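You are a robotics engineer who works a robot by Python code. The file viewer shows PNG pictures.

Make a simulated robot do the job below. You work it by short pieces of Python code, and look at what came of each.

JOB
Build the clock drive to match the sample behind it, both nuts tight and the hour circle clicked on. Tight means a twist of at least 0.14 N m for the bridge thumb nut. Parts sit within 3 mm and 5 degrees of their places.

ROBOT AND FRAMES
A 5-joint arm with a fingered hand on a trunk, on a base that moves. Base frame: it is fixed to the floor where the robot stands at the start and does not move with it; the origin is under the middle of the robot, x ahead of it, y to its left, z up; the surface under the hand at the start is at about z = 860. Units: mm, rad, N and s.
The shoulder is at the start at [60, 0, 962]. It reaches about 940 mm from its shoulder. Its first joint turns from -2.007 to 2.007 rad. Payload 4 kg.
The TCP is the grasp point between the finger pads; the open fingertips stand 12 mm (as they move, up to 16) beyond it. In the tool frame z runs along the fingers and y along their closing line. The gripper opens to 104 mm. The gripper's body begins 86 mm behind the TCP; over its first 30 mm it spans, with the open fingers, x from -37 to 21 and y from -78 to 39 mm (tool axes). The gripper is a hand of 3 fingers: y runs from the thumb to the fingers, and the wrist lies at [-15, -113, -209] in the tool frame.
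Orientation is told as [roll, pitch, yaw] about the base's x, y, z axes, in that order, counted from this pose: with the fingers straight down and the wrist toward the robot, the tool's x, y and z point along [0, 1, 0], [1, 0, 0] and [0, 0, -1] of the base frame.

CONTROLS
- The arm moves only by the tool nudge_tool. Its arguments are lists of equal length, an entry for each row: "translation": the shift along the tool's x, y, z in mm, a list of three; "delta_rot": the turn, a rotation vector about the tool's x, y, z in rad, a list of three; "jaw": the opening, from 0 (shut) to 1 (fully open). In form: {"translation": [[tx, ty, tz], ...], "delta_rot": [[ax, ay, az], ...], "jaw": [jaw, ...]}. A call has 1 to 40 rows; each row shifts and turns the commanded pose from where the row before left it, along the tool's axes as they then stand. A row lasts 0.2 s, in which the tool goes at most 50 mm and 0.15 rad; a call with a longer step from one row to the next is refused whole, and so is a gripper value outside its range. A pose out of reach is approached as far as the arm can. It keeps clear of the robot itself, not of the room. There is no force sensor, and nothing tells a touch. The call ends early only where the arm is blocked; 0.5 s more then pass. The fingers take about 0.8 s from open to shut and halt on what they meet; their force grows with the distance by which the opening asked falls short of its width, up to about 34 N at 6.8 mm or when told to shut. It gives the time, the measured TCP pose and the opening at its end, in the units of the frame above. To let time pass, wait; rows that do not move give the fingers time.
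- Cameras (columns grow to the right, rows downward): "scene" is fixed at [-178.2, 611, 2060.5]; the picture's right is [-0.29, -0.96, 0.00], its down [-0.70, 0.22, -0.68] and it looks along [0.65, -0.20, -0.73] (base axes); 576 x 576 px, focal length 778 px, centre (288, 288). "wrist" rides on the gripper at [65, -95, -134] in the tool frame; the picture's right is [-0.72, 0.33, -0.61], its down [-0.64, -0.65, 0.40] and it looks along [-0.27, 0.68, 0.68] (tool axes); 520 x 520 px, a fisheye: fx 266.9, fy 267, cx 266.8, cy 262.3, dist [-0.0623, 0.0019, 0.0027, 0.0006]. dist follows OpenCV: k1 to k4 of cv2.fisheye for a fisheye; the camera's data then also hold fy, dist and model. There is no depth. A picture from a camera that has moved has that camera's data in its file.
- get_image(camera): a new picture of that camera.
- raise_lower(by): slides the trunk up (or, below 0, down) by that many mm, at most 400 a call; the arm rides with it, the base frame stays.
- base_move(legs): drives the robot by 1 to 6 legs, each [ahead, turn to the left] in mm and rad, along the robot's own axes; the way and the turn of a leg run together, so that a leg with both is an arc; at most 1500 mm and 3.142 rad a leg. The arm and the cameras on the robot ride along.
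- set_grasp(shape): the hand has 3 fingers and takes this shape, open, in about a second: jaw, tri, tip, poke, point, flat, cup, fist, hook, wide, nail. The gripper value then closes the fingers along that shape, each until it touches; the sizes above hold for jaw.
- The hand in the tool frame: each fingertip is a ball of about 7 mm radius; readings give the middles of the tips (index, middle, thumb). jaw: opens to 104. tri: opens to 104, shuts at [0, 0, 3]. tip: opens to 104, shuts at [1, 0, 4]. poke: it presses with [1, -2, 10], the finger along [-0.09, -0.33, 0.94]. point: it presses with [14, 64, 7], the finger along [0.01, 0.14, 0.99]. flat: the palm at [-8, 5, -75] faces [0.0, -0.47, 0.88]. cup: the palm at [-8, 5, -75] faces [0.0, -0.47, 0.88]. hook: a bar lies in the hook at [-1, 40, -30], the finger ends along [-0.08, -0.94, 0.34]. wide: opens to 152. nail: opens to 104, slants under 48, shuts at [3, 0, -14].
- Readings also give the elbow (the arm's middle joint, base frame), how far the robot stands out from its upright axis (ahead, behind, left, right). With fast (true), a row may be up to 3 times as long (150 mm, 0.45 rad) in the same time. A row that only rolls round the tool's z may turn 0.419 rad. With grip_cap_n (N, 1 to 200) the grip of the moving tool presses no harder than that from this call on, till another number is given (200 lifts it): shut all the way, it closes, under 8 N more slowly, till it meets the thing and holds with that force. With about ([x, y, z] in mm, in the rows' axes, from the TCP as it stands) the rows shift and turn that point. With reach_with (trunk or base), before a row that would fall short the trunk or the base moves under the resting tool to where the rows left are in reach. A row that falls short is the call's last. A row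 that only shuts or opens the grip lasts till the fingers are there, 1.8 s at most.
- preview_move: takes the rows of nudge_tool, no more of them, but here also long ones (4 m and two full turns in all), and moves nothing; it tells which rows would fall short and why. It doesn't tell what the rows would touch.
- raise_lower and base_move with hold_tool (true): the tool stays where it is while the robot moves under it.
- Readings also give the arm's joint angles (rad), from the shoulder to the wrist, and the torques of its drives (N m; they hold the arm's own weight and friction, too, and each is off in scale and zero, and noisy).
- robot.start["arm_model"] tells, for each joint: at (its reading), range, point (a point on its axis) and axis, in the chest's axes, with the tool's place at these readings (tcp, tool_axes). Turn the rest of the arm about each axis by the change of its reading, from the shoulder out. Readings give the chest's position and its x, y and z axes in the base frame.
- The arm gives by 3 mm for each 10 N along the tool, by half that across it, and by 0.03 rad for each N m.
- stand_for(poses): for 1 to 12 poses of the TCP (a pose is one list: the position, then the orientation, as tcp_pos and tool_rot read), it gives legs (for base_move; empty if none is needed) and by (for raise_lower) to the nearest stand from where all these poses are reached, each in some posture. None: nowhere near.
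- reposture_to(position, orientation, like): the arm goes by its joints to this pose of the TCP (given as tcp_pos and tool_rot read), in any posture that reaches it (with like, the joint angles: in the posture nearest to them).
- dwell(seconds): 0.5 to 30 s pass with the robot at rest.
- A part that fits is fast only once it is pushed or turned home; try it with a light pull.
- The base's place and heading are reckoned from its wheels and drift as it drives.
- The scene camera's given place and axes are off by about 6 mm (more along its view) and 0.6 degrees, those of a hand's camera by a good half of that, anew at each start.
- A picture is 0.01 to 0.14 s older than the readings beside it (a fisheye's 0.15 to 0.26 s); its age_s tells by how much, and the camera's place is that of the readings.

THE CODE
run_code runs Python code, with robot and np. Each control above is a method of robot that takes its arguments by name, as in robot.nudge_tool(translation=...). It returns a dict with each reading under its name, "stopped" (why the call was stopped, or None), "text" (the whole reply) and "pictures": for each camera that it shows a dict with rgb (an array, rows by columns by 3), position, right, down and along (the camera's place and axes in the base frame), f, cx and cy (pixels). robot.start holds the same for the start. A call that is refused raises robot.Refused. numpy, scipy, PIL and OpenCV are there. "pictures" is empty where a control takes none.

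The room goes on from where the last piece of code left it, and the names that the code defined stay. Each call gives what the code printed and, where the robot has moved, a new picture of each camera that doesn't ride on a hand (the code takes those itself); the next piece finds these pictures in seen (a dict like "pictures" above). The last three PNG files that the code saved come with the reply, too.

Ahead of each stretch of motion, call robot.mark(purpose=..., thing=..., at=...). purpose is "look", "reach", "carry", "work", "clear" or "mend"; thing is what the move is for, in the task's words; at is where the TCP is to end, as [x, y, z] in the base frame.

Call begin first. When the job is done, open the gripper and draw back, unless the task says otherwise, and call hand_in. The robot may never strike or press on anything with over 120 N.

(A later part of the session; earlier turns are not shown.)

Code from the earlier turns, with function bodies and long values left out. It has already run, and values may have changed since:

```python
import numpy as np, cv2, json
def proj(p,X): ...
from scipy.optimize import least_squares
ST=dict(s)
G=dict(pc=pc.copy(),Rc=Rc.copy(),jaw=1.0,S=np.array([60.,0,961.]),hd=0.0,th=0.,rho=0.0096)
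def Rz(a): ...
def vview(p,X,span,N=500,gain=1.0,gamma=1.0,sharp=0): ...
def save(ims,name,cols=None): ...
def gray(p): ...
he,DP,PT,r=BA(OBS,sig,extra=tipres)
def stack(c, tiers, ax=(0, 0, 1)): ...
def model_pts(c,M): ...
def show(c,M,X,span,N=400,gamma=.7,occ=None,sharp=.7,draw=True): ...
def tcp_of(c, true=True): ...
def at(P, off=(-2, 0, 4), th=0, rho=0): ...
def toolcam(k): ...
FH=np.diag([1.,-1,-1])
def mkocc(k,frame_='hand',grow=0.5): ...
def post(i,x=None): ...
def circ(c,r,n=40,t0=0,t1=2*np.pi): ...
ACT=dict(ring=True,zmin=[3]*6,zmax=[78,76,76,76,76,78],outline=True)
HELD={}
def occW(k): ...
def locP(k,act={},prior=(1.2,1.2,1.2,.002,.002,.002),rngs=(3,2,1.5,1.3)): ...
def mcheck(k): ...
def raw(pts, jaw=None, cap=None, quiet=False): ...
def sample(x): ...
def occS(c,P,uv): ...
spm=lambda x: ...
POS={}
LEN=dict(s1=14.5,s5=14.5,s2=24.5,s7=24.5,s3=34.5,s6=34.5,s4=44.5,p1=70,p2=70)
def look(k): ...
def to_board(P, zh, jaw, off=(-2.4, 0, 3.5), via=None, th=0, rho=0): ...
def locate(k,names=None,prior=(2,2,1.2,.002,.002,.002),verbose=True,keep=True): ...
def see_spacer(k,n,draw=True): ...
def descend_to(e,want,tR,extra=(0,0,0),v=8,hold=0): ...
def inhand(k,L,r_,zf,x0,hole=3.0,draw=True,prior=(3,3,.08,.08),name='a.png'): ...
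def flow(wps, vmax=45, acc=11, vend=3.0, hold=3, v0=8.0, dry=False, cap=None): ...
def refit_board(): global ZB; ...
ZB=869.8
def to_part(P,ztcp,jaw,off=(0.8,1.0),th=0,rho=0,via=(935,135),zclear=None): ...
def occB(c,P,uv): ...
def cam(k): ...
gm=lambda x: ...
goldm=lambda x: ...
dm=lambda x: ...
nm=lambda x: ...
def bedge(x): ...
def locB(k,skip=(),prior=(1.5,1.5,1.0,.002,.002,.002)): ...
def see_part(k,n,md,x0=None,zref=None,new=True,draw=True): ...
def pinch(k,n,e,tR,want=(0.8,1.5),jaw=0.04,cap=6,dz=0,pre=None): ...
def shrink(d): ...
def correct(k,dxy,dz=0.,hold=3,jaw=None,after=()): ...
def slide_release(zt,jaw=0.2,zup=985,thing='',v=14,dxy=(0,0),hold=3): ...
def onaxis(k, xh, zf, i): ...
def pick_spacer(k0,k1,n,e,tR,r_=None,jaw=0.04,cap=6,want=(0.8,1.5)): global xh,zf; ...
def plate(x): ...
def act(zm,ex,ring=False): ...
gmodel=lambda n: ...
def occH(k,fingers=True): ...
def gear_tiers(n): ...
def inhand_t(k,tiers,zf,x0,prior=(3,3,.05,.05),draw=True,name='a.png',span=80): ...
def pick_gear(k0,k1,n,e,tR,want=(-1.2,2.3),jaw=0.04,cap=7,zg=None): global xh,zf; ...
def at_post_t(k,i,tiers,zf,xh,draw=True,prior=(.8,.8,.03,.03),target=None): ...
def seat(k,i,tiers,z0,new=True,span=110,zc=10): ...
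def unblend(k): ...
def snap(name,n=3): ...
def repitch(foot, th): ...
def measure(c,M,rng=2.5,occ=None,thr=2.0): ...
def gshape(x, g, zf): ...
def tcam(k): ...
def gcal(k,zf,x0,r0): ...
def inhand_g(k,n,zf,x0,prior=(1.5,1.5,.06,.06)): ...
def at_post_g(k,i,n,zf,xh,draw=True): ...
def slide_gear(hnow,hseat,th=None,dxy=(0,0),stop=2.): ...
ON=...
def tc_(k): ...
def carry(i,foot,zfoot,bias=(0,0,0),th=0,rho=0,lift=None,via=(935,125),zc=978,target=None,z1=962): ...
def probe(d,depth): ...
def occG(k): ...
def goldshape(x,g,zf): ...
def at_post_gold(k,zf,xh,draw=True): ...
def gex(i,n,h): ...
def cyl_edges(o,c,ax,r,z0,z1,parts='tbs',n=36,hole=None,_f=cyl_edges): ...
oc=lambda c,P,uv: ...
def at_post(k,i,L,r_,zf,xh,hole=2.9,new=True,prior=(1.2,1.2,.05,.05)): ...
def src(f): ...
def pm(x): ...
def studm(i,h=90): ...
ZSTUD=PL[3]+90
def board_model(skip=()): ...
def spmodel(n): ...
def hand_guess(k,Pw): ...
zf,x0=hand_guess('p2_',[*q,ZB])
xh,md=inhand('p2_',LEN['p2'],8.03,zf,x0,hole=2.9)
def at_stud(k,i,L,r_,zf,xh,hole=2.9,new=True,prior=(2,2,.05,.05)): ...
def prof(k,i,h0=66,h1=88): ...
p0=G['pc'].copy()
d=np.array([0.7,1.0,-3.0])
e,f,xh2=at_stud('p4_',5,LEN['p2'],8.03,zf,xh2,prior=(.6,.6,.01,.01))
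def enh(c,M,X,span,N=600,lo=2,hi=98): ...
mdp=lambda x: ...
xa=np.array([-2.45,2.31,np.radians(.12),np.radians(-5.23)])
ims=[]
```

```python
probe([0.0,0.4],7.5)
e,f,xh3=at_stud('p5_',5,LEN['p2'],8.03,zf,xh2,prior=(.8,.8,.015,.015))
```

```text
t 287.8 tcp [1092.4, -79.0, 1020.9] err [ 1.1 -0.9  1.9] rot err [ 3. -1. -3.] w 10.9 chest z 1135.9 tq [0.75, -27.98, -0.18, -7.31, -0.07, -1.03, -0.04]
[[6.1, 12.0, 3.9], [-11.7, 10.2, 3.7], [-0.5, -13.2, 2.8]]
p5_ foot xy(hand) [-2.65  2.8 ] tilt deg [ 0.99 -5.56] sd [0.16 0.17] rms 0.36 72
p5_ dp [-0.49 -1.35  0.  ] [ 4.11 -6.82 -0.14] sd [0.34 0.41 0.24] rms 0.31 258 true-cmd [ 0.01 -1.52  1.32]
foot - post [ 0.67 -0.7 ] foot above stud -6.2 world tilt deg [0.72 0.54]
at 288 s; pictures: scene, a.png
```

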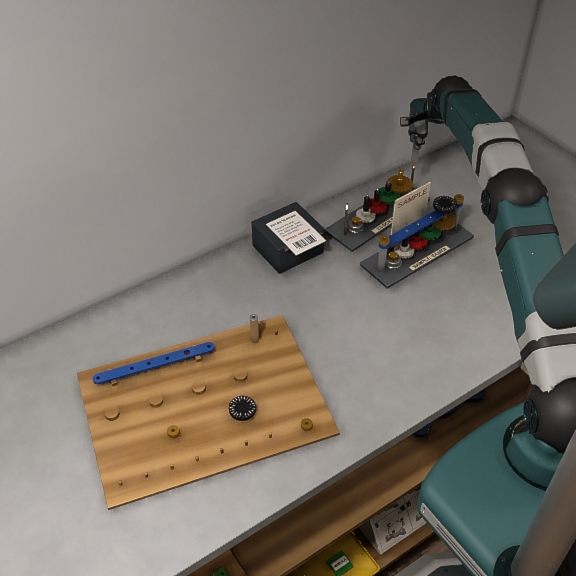

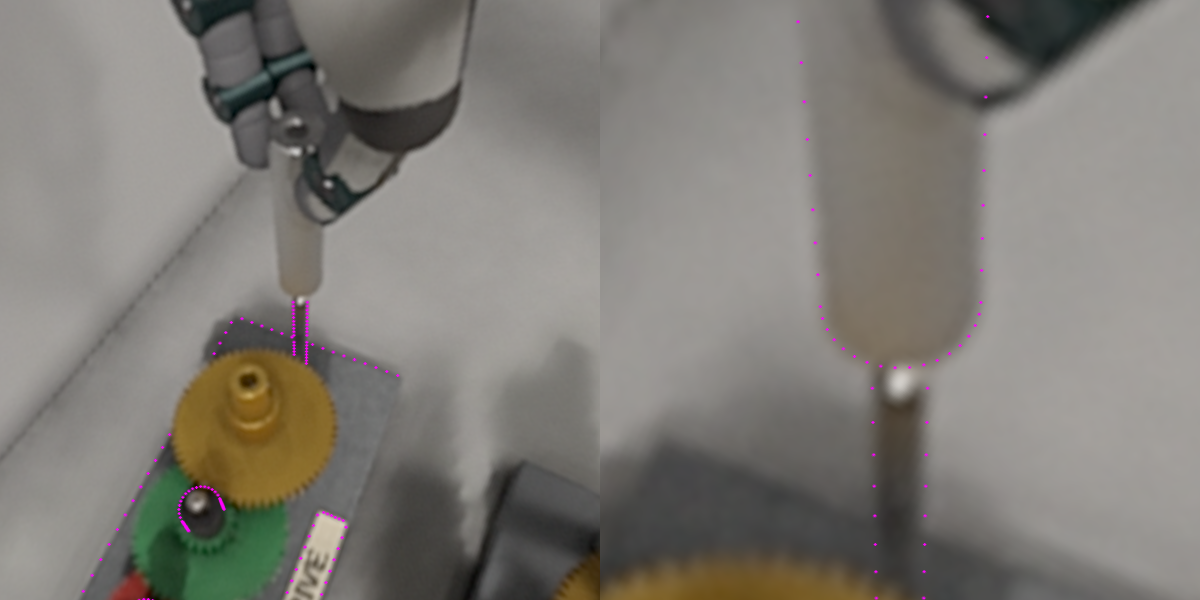

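```python
probe([-0.6,0.4],12)
e,f,xh3=at_stud('p6_',5,LEN['p2'],8.03,zf,xh3,prior=(.8,.8,.015,.015))
```

```text
t 289.5 tcp [1091.0, -78.7, 1010.3] err [ 0.3 -1.   3.3] rot err [ 2. -2. -2.] w 11.0 chest z 1135.9 tq [0.76, -24.9, -0.43, -5.85, -0.1, -0.55, -0.07]
[[6.1, 12.0, 3.9], [-10.8, 10.9, 2.3], [-0.6, -12.2, 3.1]]
p6_ foot xy(hand) [-2.98  1.86] tilt deg [ 0.53 -5.33] sd [0.2  0.19] rms 0.41 70
p6_ dp [-2.28 -1.28  0.69] [ 3.26 -9.61 -0.33] sd [0.3  0.38 0.24] rms 0.31 249 true-cmd [-0.77 -1.41  2.93]
foot - post [ 0.39 -0.73] foot above stud -16.5 world tilt deg [0.19 0.17]
at 290 s; pictures: scene, a.png
```

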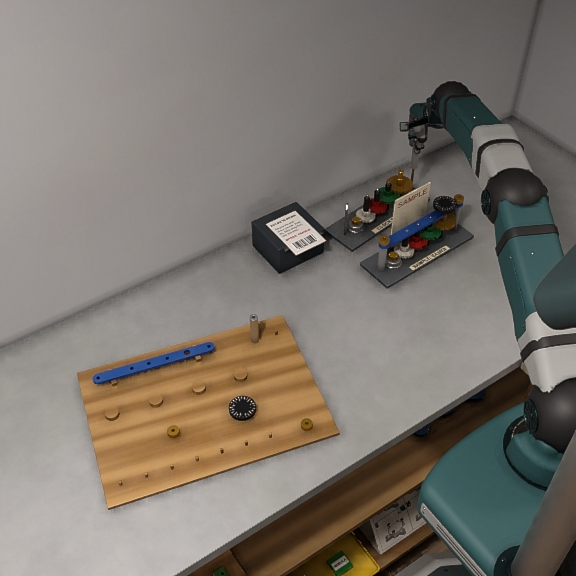

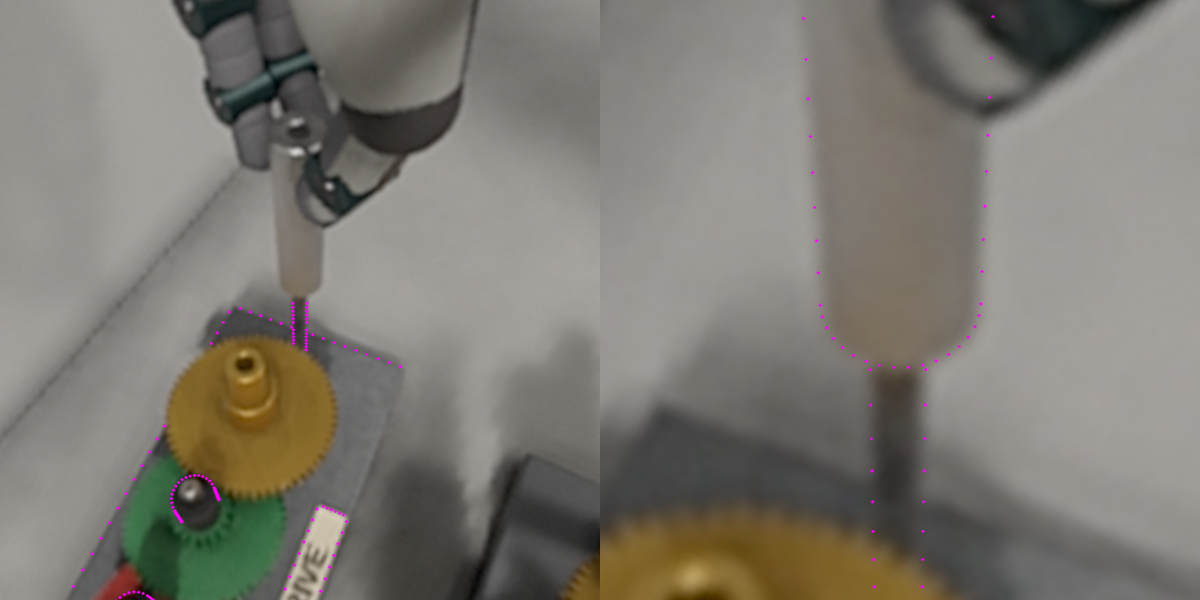

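```python
p0=G['pc'].copy();j=G['jaw'];x_,y_=p0[:2]+[-0.2,0.6]
flow([[x_,y_,p0[2]-8,G['th'],0,j],[x_,y_,937.0,G['th'],0,j]],vmax=12,v0=4,acc=3,vend=3,hold=2)
look('p7_');xh4,md=inhand('p7_',LEN['p2'],8.03,zf,xh3,hole=2.9,prior=(1,1,.02,.02))
HELD['p7_']=stack([xh4[0],xh4[1],-zf],[(8.03,0,69.2)],ax=(xh4[2],xh4[3],1))
M=locP('p7_');c=cam('p7_');tp,tR=tcp_of(c);f=tp+tR@FH@np.r_[xh4[:2],-zf];print('foot-post',f-post(5))
save([show(c,M+stack(post(5),[(8.03,0,69.2,'tbs',2.9)]),post(5)+[0,0,45],150,700,occ=occW('p7_'))],'b.png')
```

```text
t 292.0 tcp [1090.9, -77.7, 939.0] err [ 0.4 -0.6  2. ] rot err [ 2. -0. -3.] w 8.6 chest z 1135.9 tq [2.11, -27.29, -0.4, -6.98, -0.09, -0.79, -0.1]
p7_ foot xy(hand) [-1.77  3.29] tilt deg [ 0.1  -6.49] sd [0.57 1.36] rms 0.50 48
p7_ dp [-1.54 -0.76 -0.04] [  6.13 -10.41   0.16] sd [0.24 0.24 0.23] rms 0.41 208 true-cmd [-0.33 -0.6   1.54]
foot-post [-0.57  2.32  2.01]
at 292 s; pictures: scene, a.png, b.png
```

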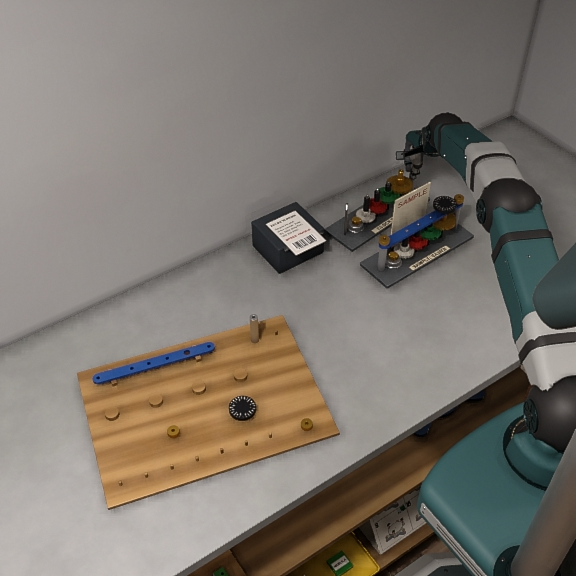

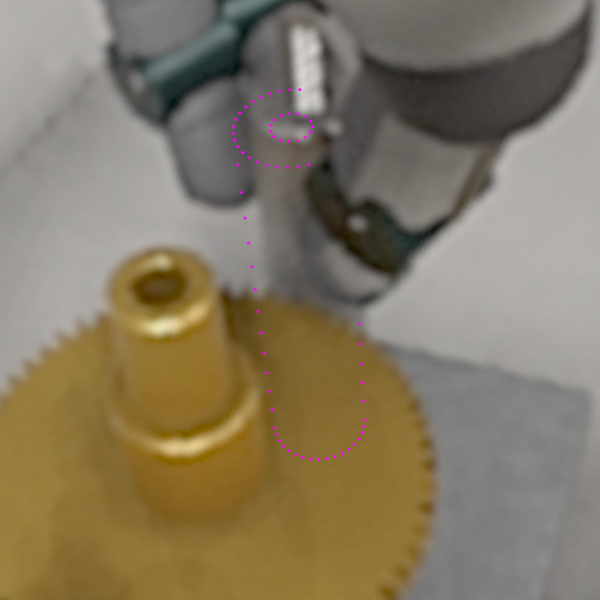

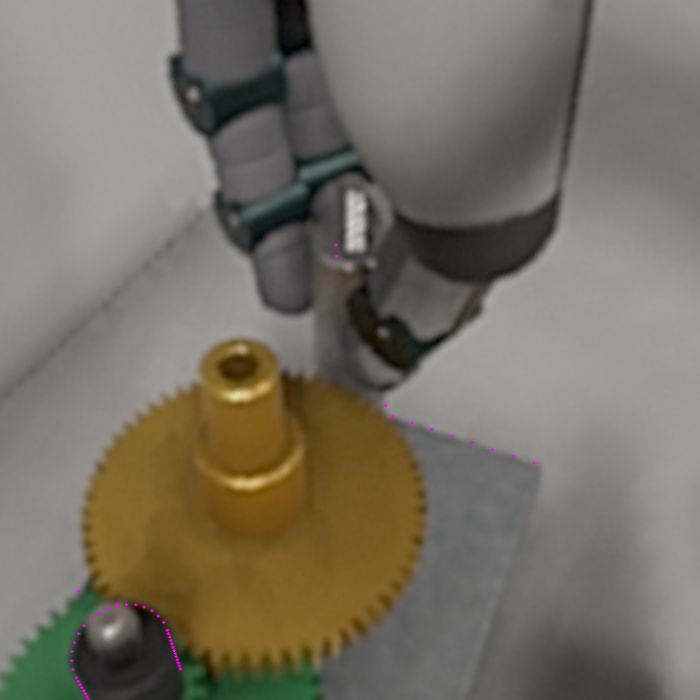

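```python
c=cam('p7_')
ims=[show(c,[],post(5)+[0,0,72],50,600,gamma=.7,draw=False)]
for h in (70,77):
    im=show(c,[],post(5)+[0,0,72],50,600,gamma=.7,draw=False);v=vview(c,post(5)+[0,0,72],50,600)
    for cu in [circ(post(5)+[0,0,h],8,40),circ(post(5)+[0,0,90],2.9,20),circ(post(5)+[0,0,77],2.9,20)]:
        for q in proj(v,cu): cv2.circle(im,tuple(np.round(q*16).astype(int)),20,(255,0,255),-1,cv2.LINE_AA,4)
    ims.append(im)
save(ims,'a.png');print(ST['fingertips'])
```

```text
[[6.2, 10.8, 4.7], [-11.3, 12.2, 3.8], [-0.6, -12.4, 3.5]]
at 292 s; pictures: a.png
```

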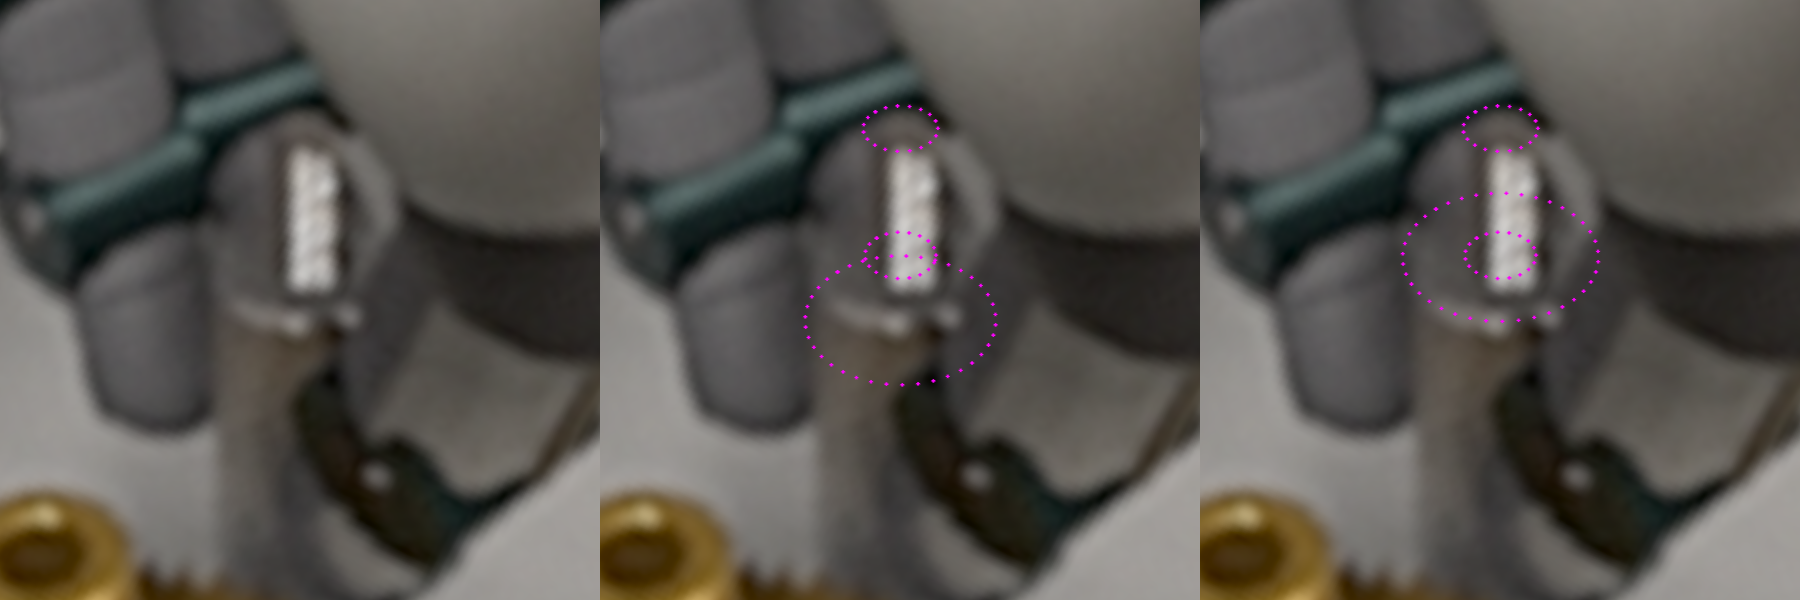

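```python
slide_release(2000,jaw=0.24,zup=992,thing='pillar on the far stud')
ACT['zmax'][5]=0
look('p8_');M=locP('p8_');c=cam('p8_')
pm5=stack(post(5),[(8.03,0,69.2,'tbs',2.9)])
save([show(c,M+pm5,post(5)+[0,0,55],150,600,occ=occW('p8_')),show(c,pm5+studm(5),post(5)+[0,0,65],60,600)],'a.png')
```

```text
grip t 293.1 w 24.2 [[7.0, 20.3, 3.7], [-11.1, 19.7, 3.9], [-1.0, -20.8, 2.8]]
t 295.2 tcp [1088.6, -78.6, 993.5] err [-1.9 -1.5  1.5] rot err [ 2. -0. -3.] w 24.5 chest z 1135.9 tq [0.68, -26.85, -0.12, -7.41, -0.12, -1.0, -0.04]
p8_ dp [-1.9  -1.3   0.15] [ 4.4  -9.03  0.36] sd [0.27 0.34 0.22] rms 0.33 225 true-cmd [-1.69 -1.12  1.6 ]
at 295 s; pictures: scene, a.png
```

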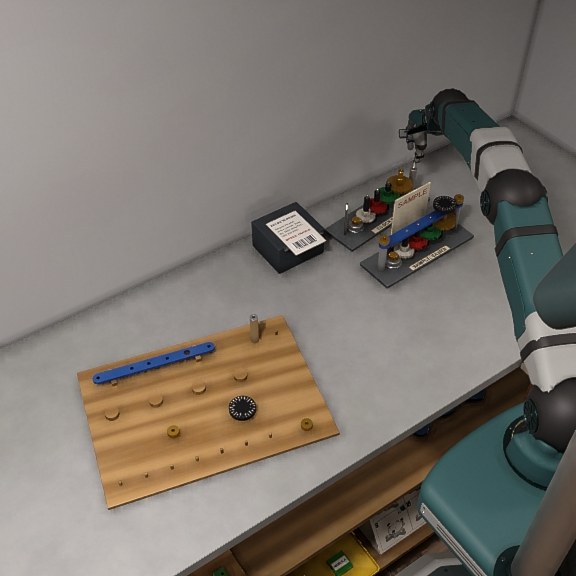

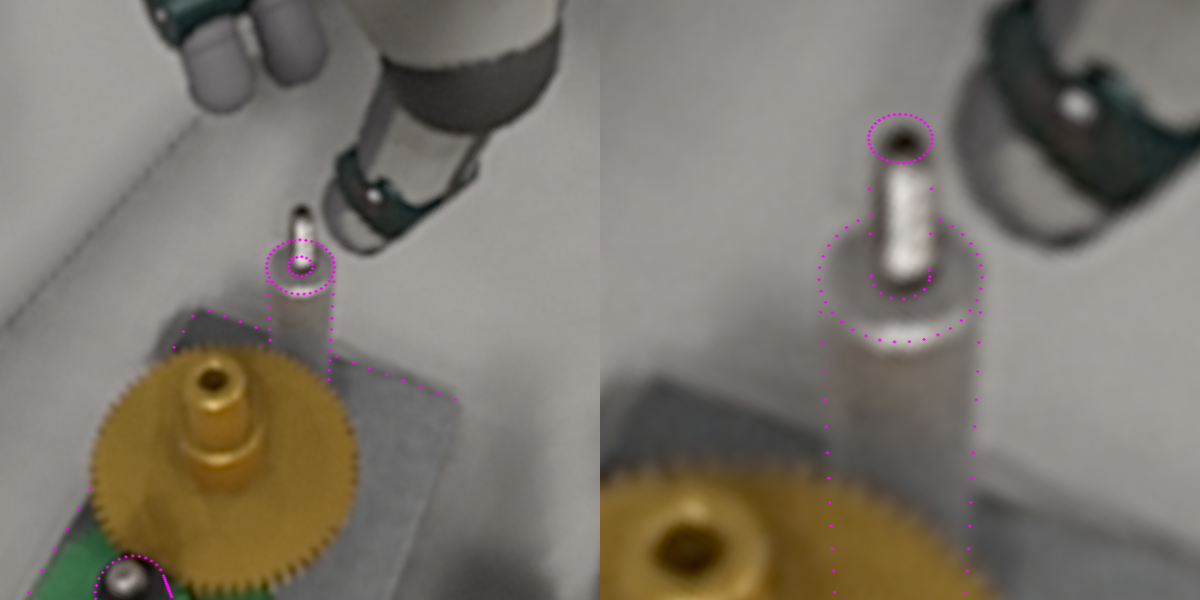

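```python
ACT['extra'].append((5,[(8.03,52,69.2,'Ts')]))
th=0.;P=POS['p1'];zt=ZB+61
tgt=at([*P,zt],(-1.0,0.,0),th,0);p0=G['pc'];via=np.array([935.,135]);u=tgt[:2]-via;u/=np.linalg.norm(u);w_=via-p0[:2];w_/=np.linalg.norm(w_)
j=0.34
wps=[[*(p0[:2]+w_*35),998,0.06,0,j],[*via,1002,0.0,0,j],[*(tgt[:2]-u*70),985,th,0,j],[*(tgt[:2]-u*6),962,th,0,j],[*(tgt[:2]-u*.5),zt+14,th,0,j],[*tgt,th,0,j]]
robot.mark(purpose='reach',thing='pillar for the near stud',at=tgt.tolist())
flow(wps)
q,e,tp,tR=see_part('q1','p1',spmodel('p1'),zref=ZB+58)
```

```text
t 299.5 tcp [770.1, 386.8, 932.6] err [ 1.8 -1.5  1.8] rot err [-3.  2.  1.] w 33.5 chest z 1135.9 tq [0.69, -20.22, -0.34, -5.2, -0.1, -0.79, -0.05]
q1 dp [-0.12 -1.67 -1.01] [ 0.68 -0.42  2.54] sd [0.23 0.15 0.15] rms 0.32 287 true-cmd [ 0.28 -2.34 -0.27]
p1 now [768.91 387.51] was [768.87 387.48] [0.07 0.06] rms 0.31 89 foot in tool [1.09 1.15 2.73]
at 300 s; pictures: scene, a.png
```

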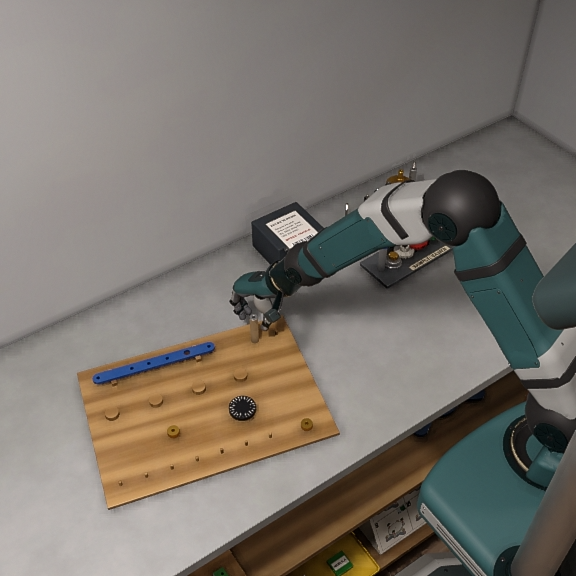

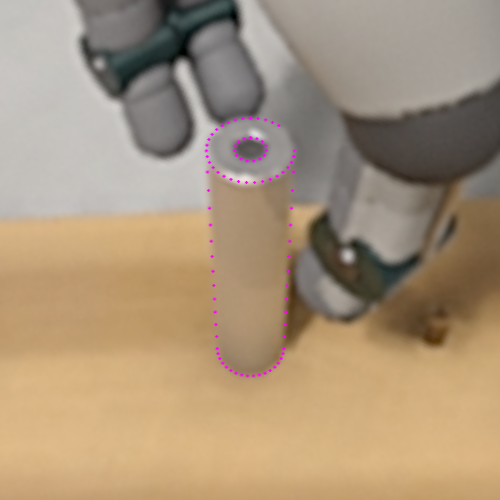

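```python
pinch('q1','p1',e,tR,want=(-1.3,1.9),jaw=0.04,cap=7)
look('q2');ON.discard('p1');locB('q2')
zf,x0=hand_guess('q2',[*q,ZB]);print(zf,x0)
xh,md=inhand('q2',LEN['p1'],8.03,zf,x0,hole=2.9)
```

```text
correct: tang 2.41 (cmd 2.08) rad -0.70 (cmd -0.70)
t 300.4 tcp [765.2, 387.7, 932.5] err [-1.3 -1.9  1.7] rot err [-2. -0. -0.] w 33.5 chest z 1135.9 tq [0.44, -20.43, -0.17, -4.99, -0.1, -0.94, -0.05]
grip t 301.4 w 11.1 [[6.3, 12.6, 3.9], [-11.3, 12.7, 3.0], [0.6, -11.7, 2.5]]
[[6.3, 12.6, 3.9], [-10.9, 13.3, 4.2], [0.1, -12.6, 3.0]]
q2 dp [-1.21 -1.6   0.15] [0.67 0.3  1.47] sd [0.25 0.15 0.2 ] rms 0.30 226 true-cmd [-1.08 -2.18  0.51]
61.508551523786245 [-1.88 -2.97 -0.    0.  ]
q2 foot xy(hand) [-2.87 -2.7 ] tilt deg [-0.26 -1.11] sd [0.11 0.12] rms 0.31 66
at 302 s; pictures: scene, a.png
```

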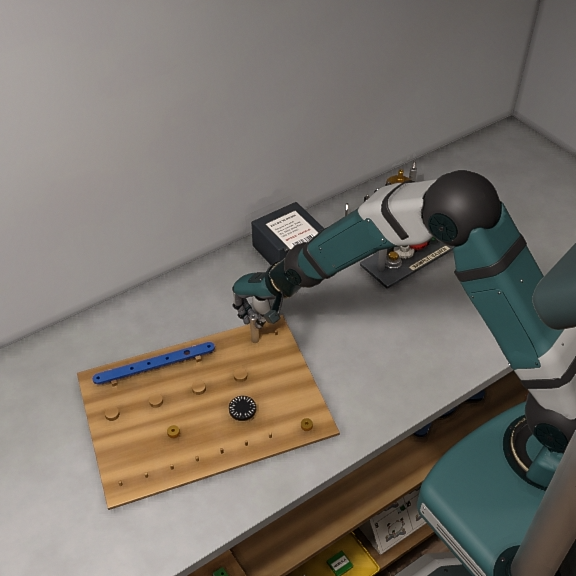

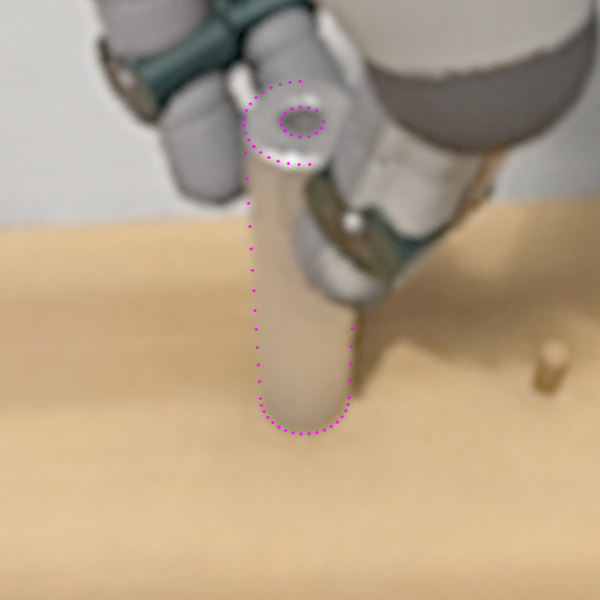

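```python
foot=FH@np.r_[xh[:2],-zf]
robot.mark(purpose='carry',thing='pillar for the near stud',at=[*post(0)[:2],ZSTUD+64])
carry(0,foot,ZSTUD+1.5,bias=(0.3,0.8,0),th=0.0,lift=26,zc=980,via=(925,195),z1=945)
e,f,xh2=at_stud('q3',0,LEN['p1'],8.03,zf,xh)
```

```text
t 305.4 tcp [1000.8, 114.6, 1028.9] err [ 1.2 -3.2  2.1] rot err [-3. -0.  2.] w 11.7 chest z 1135.9 tq [0.88, -24.22, -0.29, -6.77, -0.12, -0.87, -0.01]
[[6.6, 12.4, 3.2], [-10.9, 13.3, 4.2], [-0.8, -12.2, 2.4]]
q3 foot xy(hand) [-1.23 -2.04] tilt deg [-2.66 -1.86] sd [0.18 0.17] rms 0.42 62
q3 dp [-0.24 -1.72  0.72] [-1.92 -3.58 -0.28] sd [0.82 0.66 1.02] rms 0.42 241 true-cmd [ 0.62 -2.59  1.72]
foot - post [ 0.35 -0.4 ] foot above stud 3.2 world tilt deg [ 1.85 -2.32]
at 305 s; pictures: scene, a.png
```

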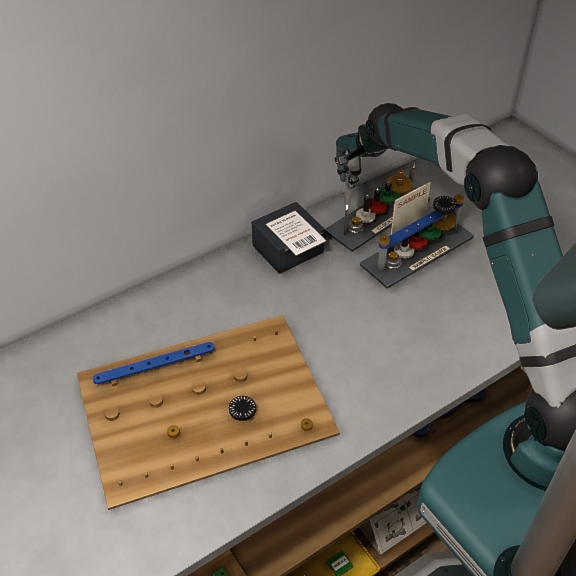

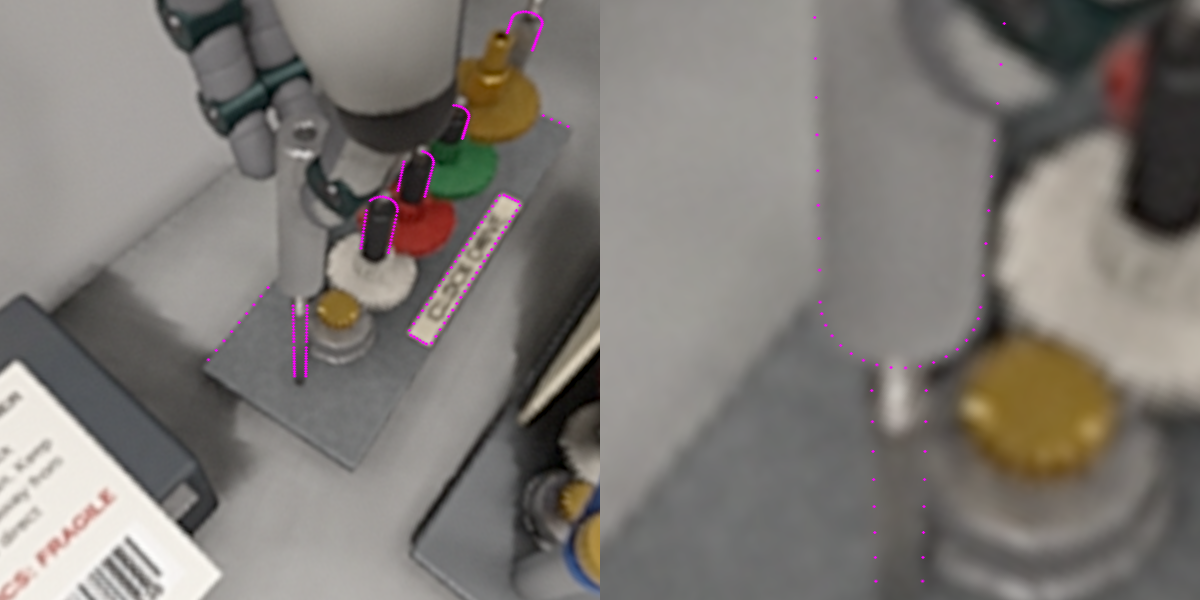

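```python
probe([-0.1,0.0],9)
e,f,xh3=at_stud('q4',0,LEN['p1'],8.03,zf,xh2,prior=(.8,.8,.015,.015))
```

```text
t 307.1 tcp [999.7, 116.8, 1019.5] err [ 0.2 -1.   1.7] rot err [-6. -0.  2.] w 11.7 chest z 1135.9 tq [0.7, -24.09, -0.19, -6.9, -0.12, -0.89, -0.04]
[[6.6, 12.4, 3.2], [-10.9, 13.3, 4.2], [-0.8, -12.2, 2.4]]
q4 foot xy(hand) [-1.46 -1.98] tilt deg [-2.5  -1.86] sd [0.16 0.16] rms 0.38 61
q4 dp [-0.05 -0.43  0.4 ] [-0.33 -2.19 -0.41] sd [0.56 0.32 0.61] rms 0.35 225 true-cmd [ 0.56 -1.73  1.55]
foot - post [0.04 0.33] foot above stud -5.9 world tilt deg [ 1.95 -2.26]
at 307 s; pictures: scene, a.png
```

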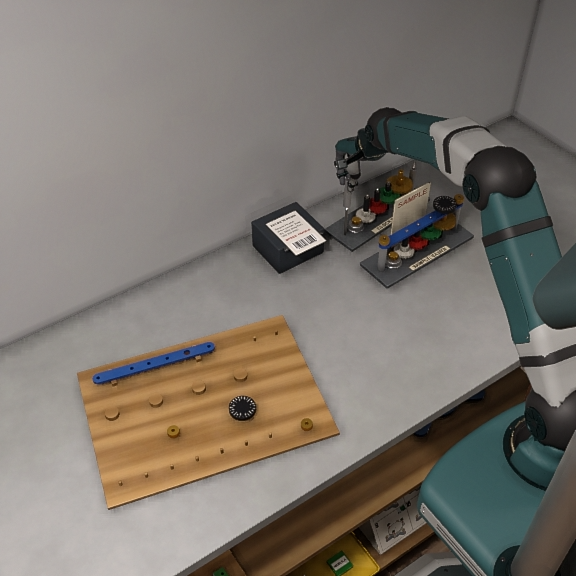

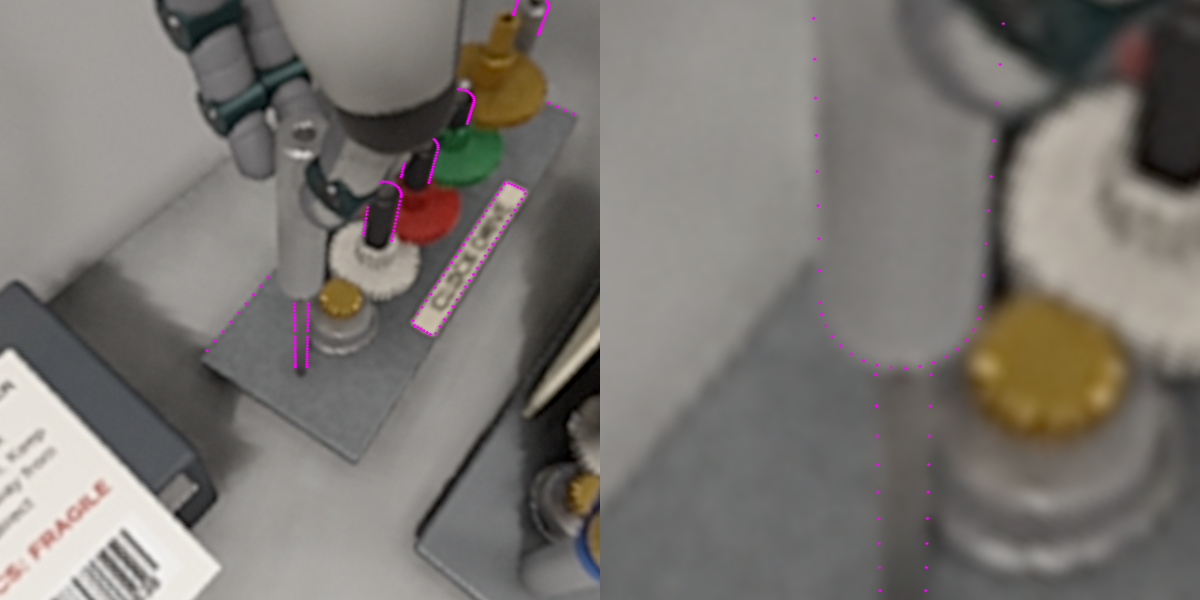

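```python
probe([0.0,-0.2],12)
e,f,xh3=at_stud('q5',0,LEN['p1'],8.03,zf,xh3,prior=(.8,.8,.015,.015))
```

```text
t 308.8 tcp [1000.8, 116.0, 1007.2] err [ 1.3 -1.6  1.4] rot err [-6. -0.  2.] w 11.8 chest z 1135.9 tq [0.92, -23.84, -0.5, -6.89, -0.09, -0.88, -0.04]
[[6.6, 12.4, 3.2], [-11.5, 11.7, 2.7], [0.2, -13.1, 2.8]]
q5 foot xy(hand) [-1.64 -2.69] tilt deg [-1.72 -0.84] sd [0.14 0.14] rms 0.38 64
q5 dp [-0.36 -0.6   0.39] [-0.78 -2.6   0.04] sd [0.66 0.4  0.67] rms 0.34 199 true-cmd [ 0.33 -1.96  0.82]
foot - post [ 0.56 -0.26] foot above stud -18.7 world tilt deg [ 0.85 -1.52]
at 309 s; pictures: scene, a.png
```

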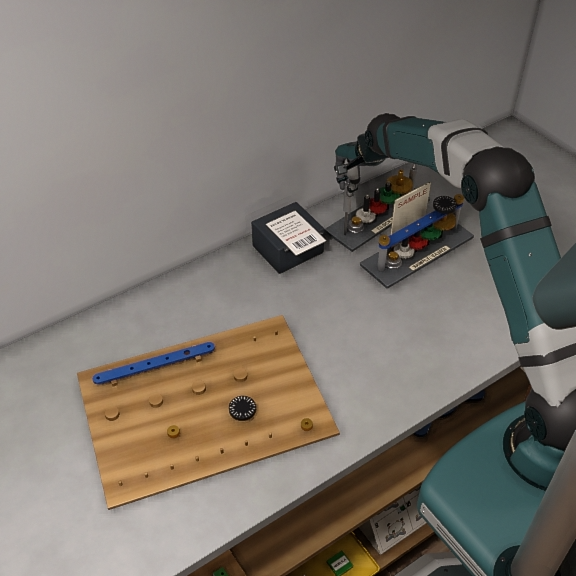

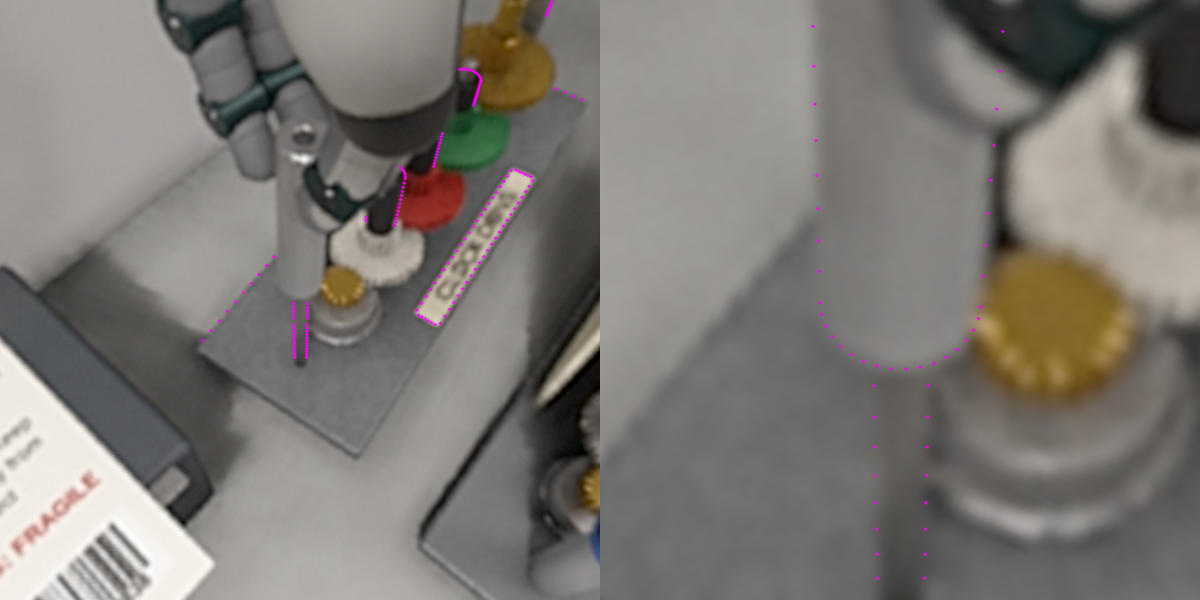

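```python
slide_release(935.5,jaw=0.26,zup=995,thing='pillar on the near stud',dxy=(-0.8,1.2),v=13)
ACT['zmax'][0]=0
look('q6');M=locP('q6');c=cam('q6')
pm0=stack(post(0),[(8.03,0,69.2,'tbs',2.9)])
save([show(c,M+pm0,post(0)+[0,0,45],190,600,occ=occW('q6')),show(c,pm0+studm(0),post(0)+[0,0,50],80,600)],'a.png')
```

```text
t 310.7 tcp [998.8, 115.9, 937.1] err [ 0.1 -2.9  1.6] rot err [-4. -0.  0.] w 11.6 chest z 1135.9 tq [1.59, -23.88, -0.43, -5.74, -0.09, -0.69, -0.09]
grip t 311.9 w 27.5 [[5.6, 19.6, 4.0], [-9.7, 21.5, 3.8], [-0.3, -21.1, 3.3]]
t 313.5 tcp [996.9, 117.0, 995.4] err [-1.8 -1.8  0.4] rot err [-4. -0.  0.] w 28.1 chest z 1135.9 tq [0.78, -23.42, -0.31, -6.87, -0.1, -0.86, -0.05]
q6 dp [-0.06 -0.55  0.55] [-2.05 -0.08 -0.03] sd [0.28 0.49 0.48] rms 0.28 136 true-cmd [-0.8  -1.64  0.71]
at 314 s; pictures: scene, a.png
```

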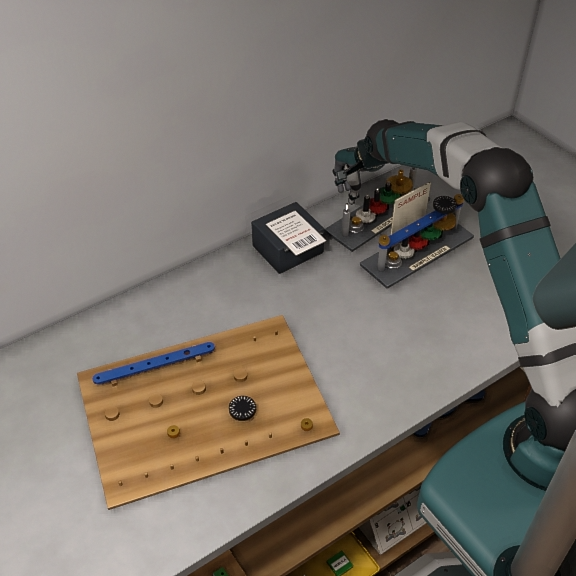

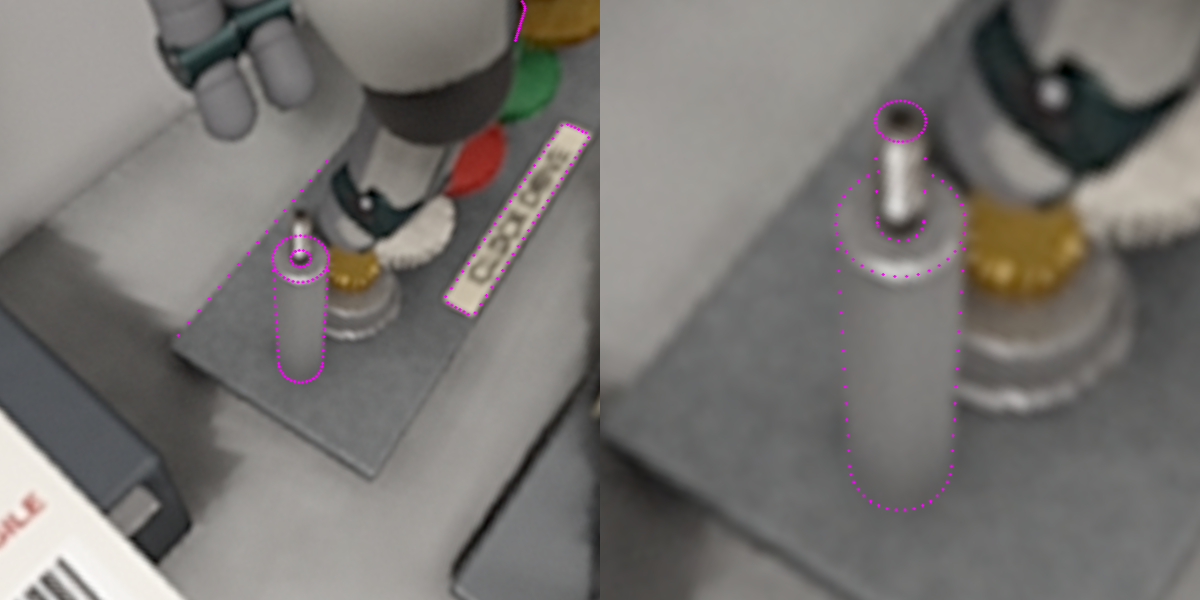

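```python
ACT['extra'].append((0,[(8.03,0,69.2,'Tbs')]))
Cb=(PT['br1']+PT['br6'])/2
ims=[show(cam(k),[],Cb,260,640,draw=False,gamma=.85) for k in ['v3','v4','e1','h1','f1','g1']]
save(ims,'a.png',3)
print(robot.start['arm_model'])
print({k:v for k,v in ST.items() if k not in('pictures','text')})
```

```text
{'at': [0.58835, 0.50492, 0.0, 0.6709, 0.0, 1.32017, 0.0096], 'range': [[-1.95477, 1.95477], [-0.31416, 2.70526], [0.0, 0.0], [0.03491, 2.56563], [0.0, 0.0], [-2.00713, 2.00713], [-3.00197, 3.00197]], 'point': [[60.0, 0.0, -99.9], [60.0, 0.0, 0.1], [100.9, -27.3, 89.2], [223.7, -109.2, 279.0], [298.9, -159.4, 357.2], [484.0, -282.9, 450.0], [519.1, -306.3, 394.1]], 'axis': [[0.0, 0.0, -1.0], [0.5549, 0.8319, 0.0], [0.0, 0.0, 0.0], [0.5549, 0.8319, 0.0], [0.0, 0.0, 0.0], [0.5549, 0.8319, 0.0], [0.5007, -0.334, -0.7986]], 'slides': [False, False, False, False, False, False, False], 'tcp': [587.1, -333.1, 240.9], 'tool_axes': [[0.5612, 0.8276, 0.0057], [0.8277, -0.5612, 0.0], [0.0032, 0.0047, -1.0]]}
{'stopped': None, 'time_s': 313.5, 'tcp_pos': [996.9, 117.0, 995.4], 'tool_rot': [-0.004, 0.0, 0.081], 'gripper_width': 28.1, 'shape': 'jaw', 'fingertips': [[5.6, 19.6, 4.0], [-9.7, 21.5, 3.8], [-0.3, -21.1, 3.3]], 'joint angles': [0.223, 0.773, 0.0, 1.326, 0.0, 0.394, -0.003], 'joint torques': [0.78, -23.42, -0.31, -6.87, -0.1, -0.86, -0.05], 'elbow': [558.2, 66.0, 1355.2], "joints allow a turn about the tool's z of": [0.0, 0.0], 'trunk travel left (down, up)': [-650.0, 340.0], 'robot x, y, heading': [239.3, 29.5, 0.305], 'stands out': [805.0, 286.0, 326.0, 326.0], 'chest position': [240.0, 29.2, 1135.9], 'chest axes': [[0.9543, 0.2989, 0.0], [-0.2989, 0.9543, 0.0], [0.0, 0.0, 1.0]]}
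at 314 s; pictures: a.png
```

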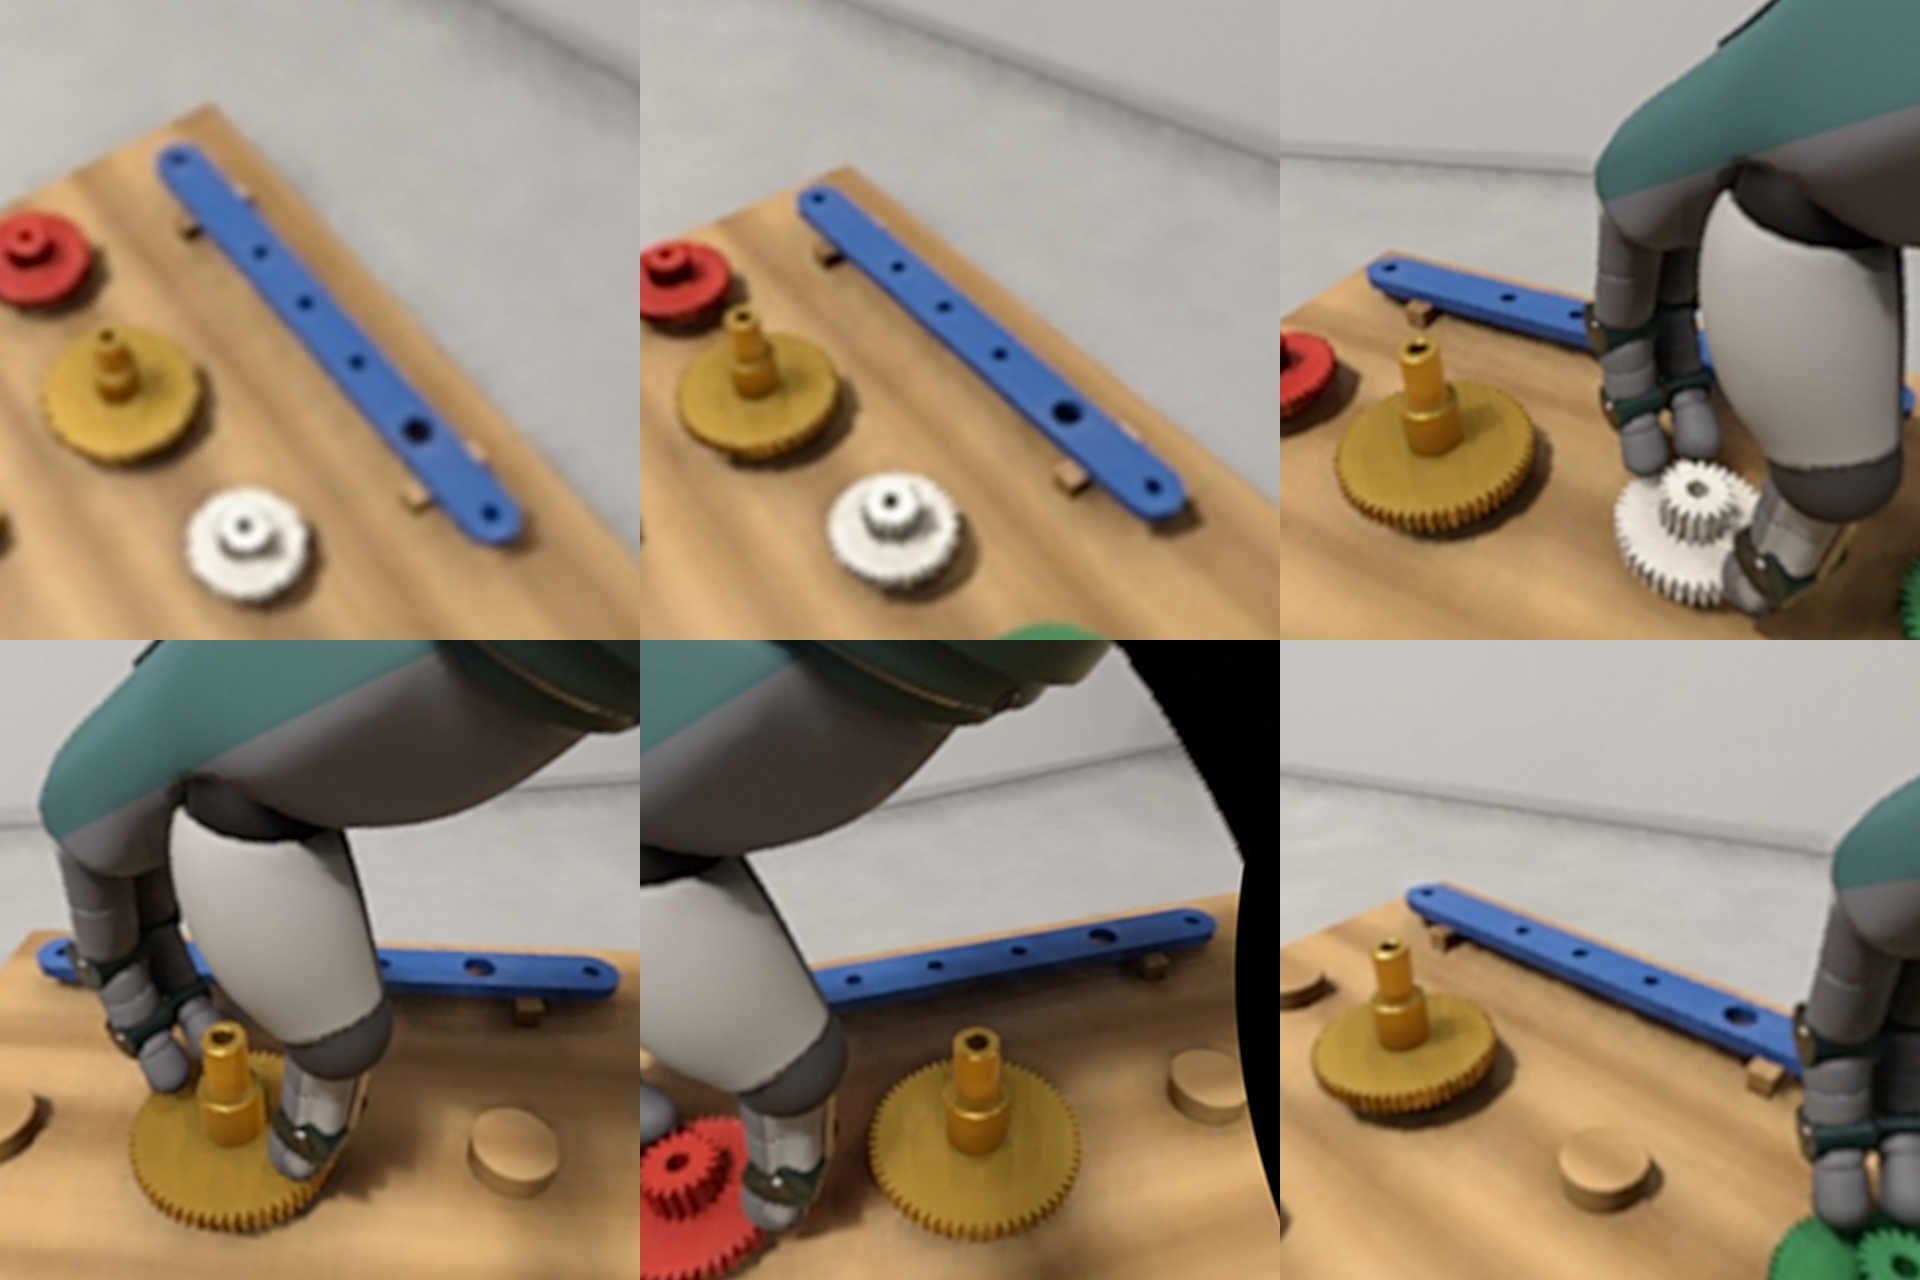

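```python
def bridge_curves(o,R,g,eye,holes=True,side=True):
    # o: centre of the top face at hole 0; R: columns along, across, up; g: geometry
    w,t,e0,e1,r0,r1,r4=g[:7];s=[0,*g[7:12]];L=s[5]
    T=lambda P:o+np.asarray(P)@R.T
    el=R.T@(np.array(eye)-o)
    def outline(z,n=44):
        xs=np.linspace(-e0,L+e1,n);a=np.linspace(0,np.pi,13)[1:-1]
        return [np.c_[xs,0*xs+w/2,0*xs+z],np.c_[xs,0*xs-w/2,0*xs+z],np.c_[-e0-w/2*np.sin(a),w/2*np.cos(a),0*a+z],np.c_[L+e1+w/2*np.sin(a),w/2*np.cos(a),0*a+z]]
    top=outline(0);bot=outline(-t);near=0 if side>0 and SIDE>0 else 1
    C=[top[1-near],bot[near]]
    if TOPN: C.append(top[near])
    for i in (2,3):
        ctr=np.array([-e0 if i==2 else L+e1,0,0]);nr=(top[i]-ctr)[:,:2];front=((el[:2]-top[i][:,:2])*nr).sum(1)>0
        C.append(np.where(front[:,None],bot[i],top[i]))
    if holes: C+=[circ([s[i],0,0],[r0,r1,r1,r1,r4,r0][i],24 if i==4 else 14) for i in range(6)]
    return [T(c) for c in C]
SIDE=-1;TOPN=False
def brw(x,eye):
    R=Rz(x[2]);return bridge_curves(np.array([x[0],x[1],x[3]]),R,x[4:],eye)
def fitm(model,x0,cams,prior,rngs=(3,2.2,1.6,1.3),occ=None,fs=.3):
    # as fit, but the model depends on the camera
    x=np.array(x0,float);x0=x.copy();getc=cams if callable(cams) else (lambda x:cams)
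    for rg in rngs:
        ms=[measure(c,model(x,c['position']),rg,occ) for c in getc(x)]
        def res(x):
            out=[((proj(c,np.vstack(model_pts(c,model(x,c['position']))))-q)*N).sum(1)*w for c,(q,N,w,v) in zip(getc(x),ms)]
            return np.concatenate(out+[(x-x0)/np.array(prior)*.3])
        r=least_squares(res,x,loss='cauchy',f_scale=fs*max(1,rg/1.3),x_scale='jac',max_nfev=25);x=r.x
    n=sum((m[2]>0).sum() for m in ms);rms=np.sqrt((np.minimum(r.fun**2,1)).sum()/max(n,1))
    return x,np.sqrt(np.diag(np.linalg.pinv(r.jac.T@r.jac)))*max(rms,.15),rms,n
ks=['v3','v4','v5','e1','h1','f1','g1','g2','m3','k1']
d=PT['br6']-PT['br1']
x0=[*PT['br1'][:2],np.arctan2(d[1],d[0]),885.3,20,7,0,0,3.2,3.2,6.3,63.9,97.07,132.93,171.58,215.5]
occb=lambda c,P,uv:mkocc(c['key'],'world',3)(c,P,uv)|((uv[:,0]>330)&(uv[:,1]<330)&(uv[:,1]>60) if c['key'][0]!='v' else False)
xb,sd,rms,n=fitm(brw,x0,[cam(k) for k in ks],[3,3,.03,2,2,2,2,2,1,1,1,.5,.5,.5,.5,.7],occ=occb)
print(xb,sd,rms,n,np.degrees(xb[2]))
save([show(cam(k),brw(xb,cam(k)['position']),Cb,260,800,gamma=.85,occ=occb) for k in ['v3','v4','h1','f1']],'a.png',2)
```

```text
[755.93 693.4   -1.51 885.17  20.85   6.6   -1.22  -0.02   2.95   2.92   5.71  63.82  96.55 132.2  171.2  214.91] [0.06 0.14 0.   0.04 0.08 0.06 0.22 0.15 0.06 0.03 0.04 0.15 0.16 0.16 0.15 0.18] 0.24626894055838947 1641 -86.65219504179515
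at 314 s; pictures: a.png
```

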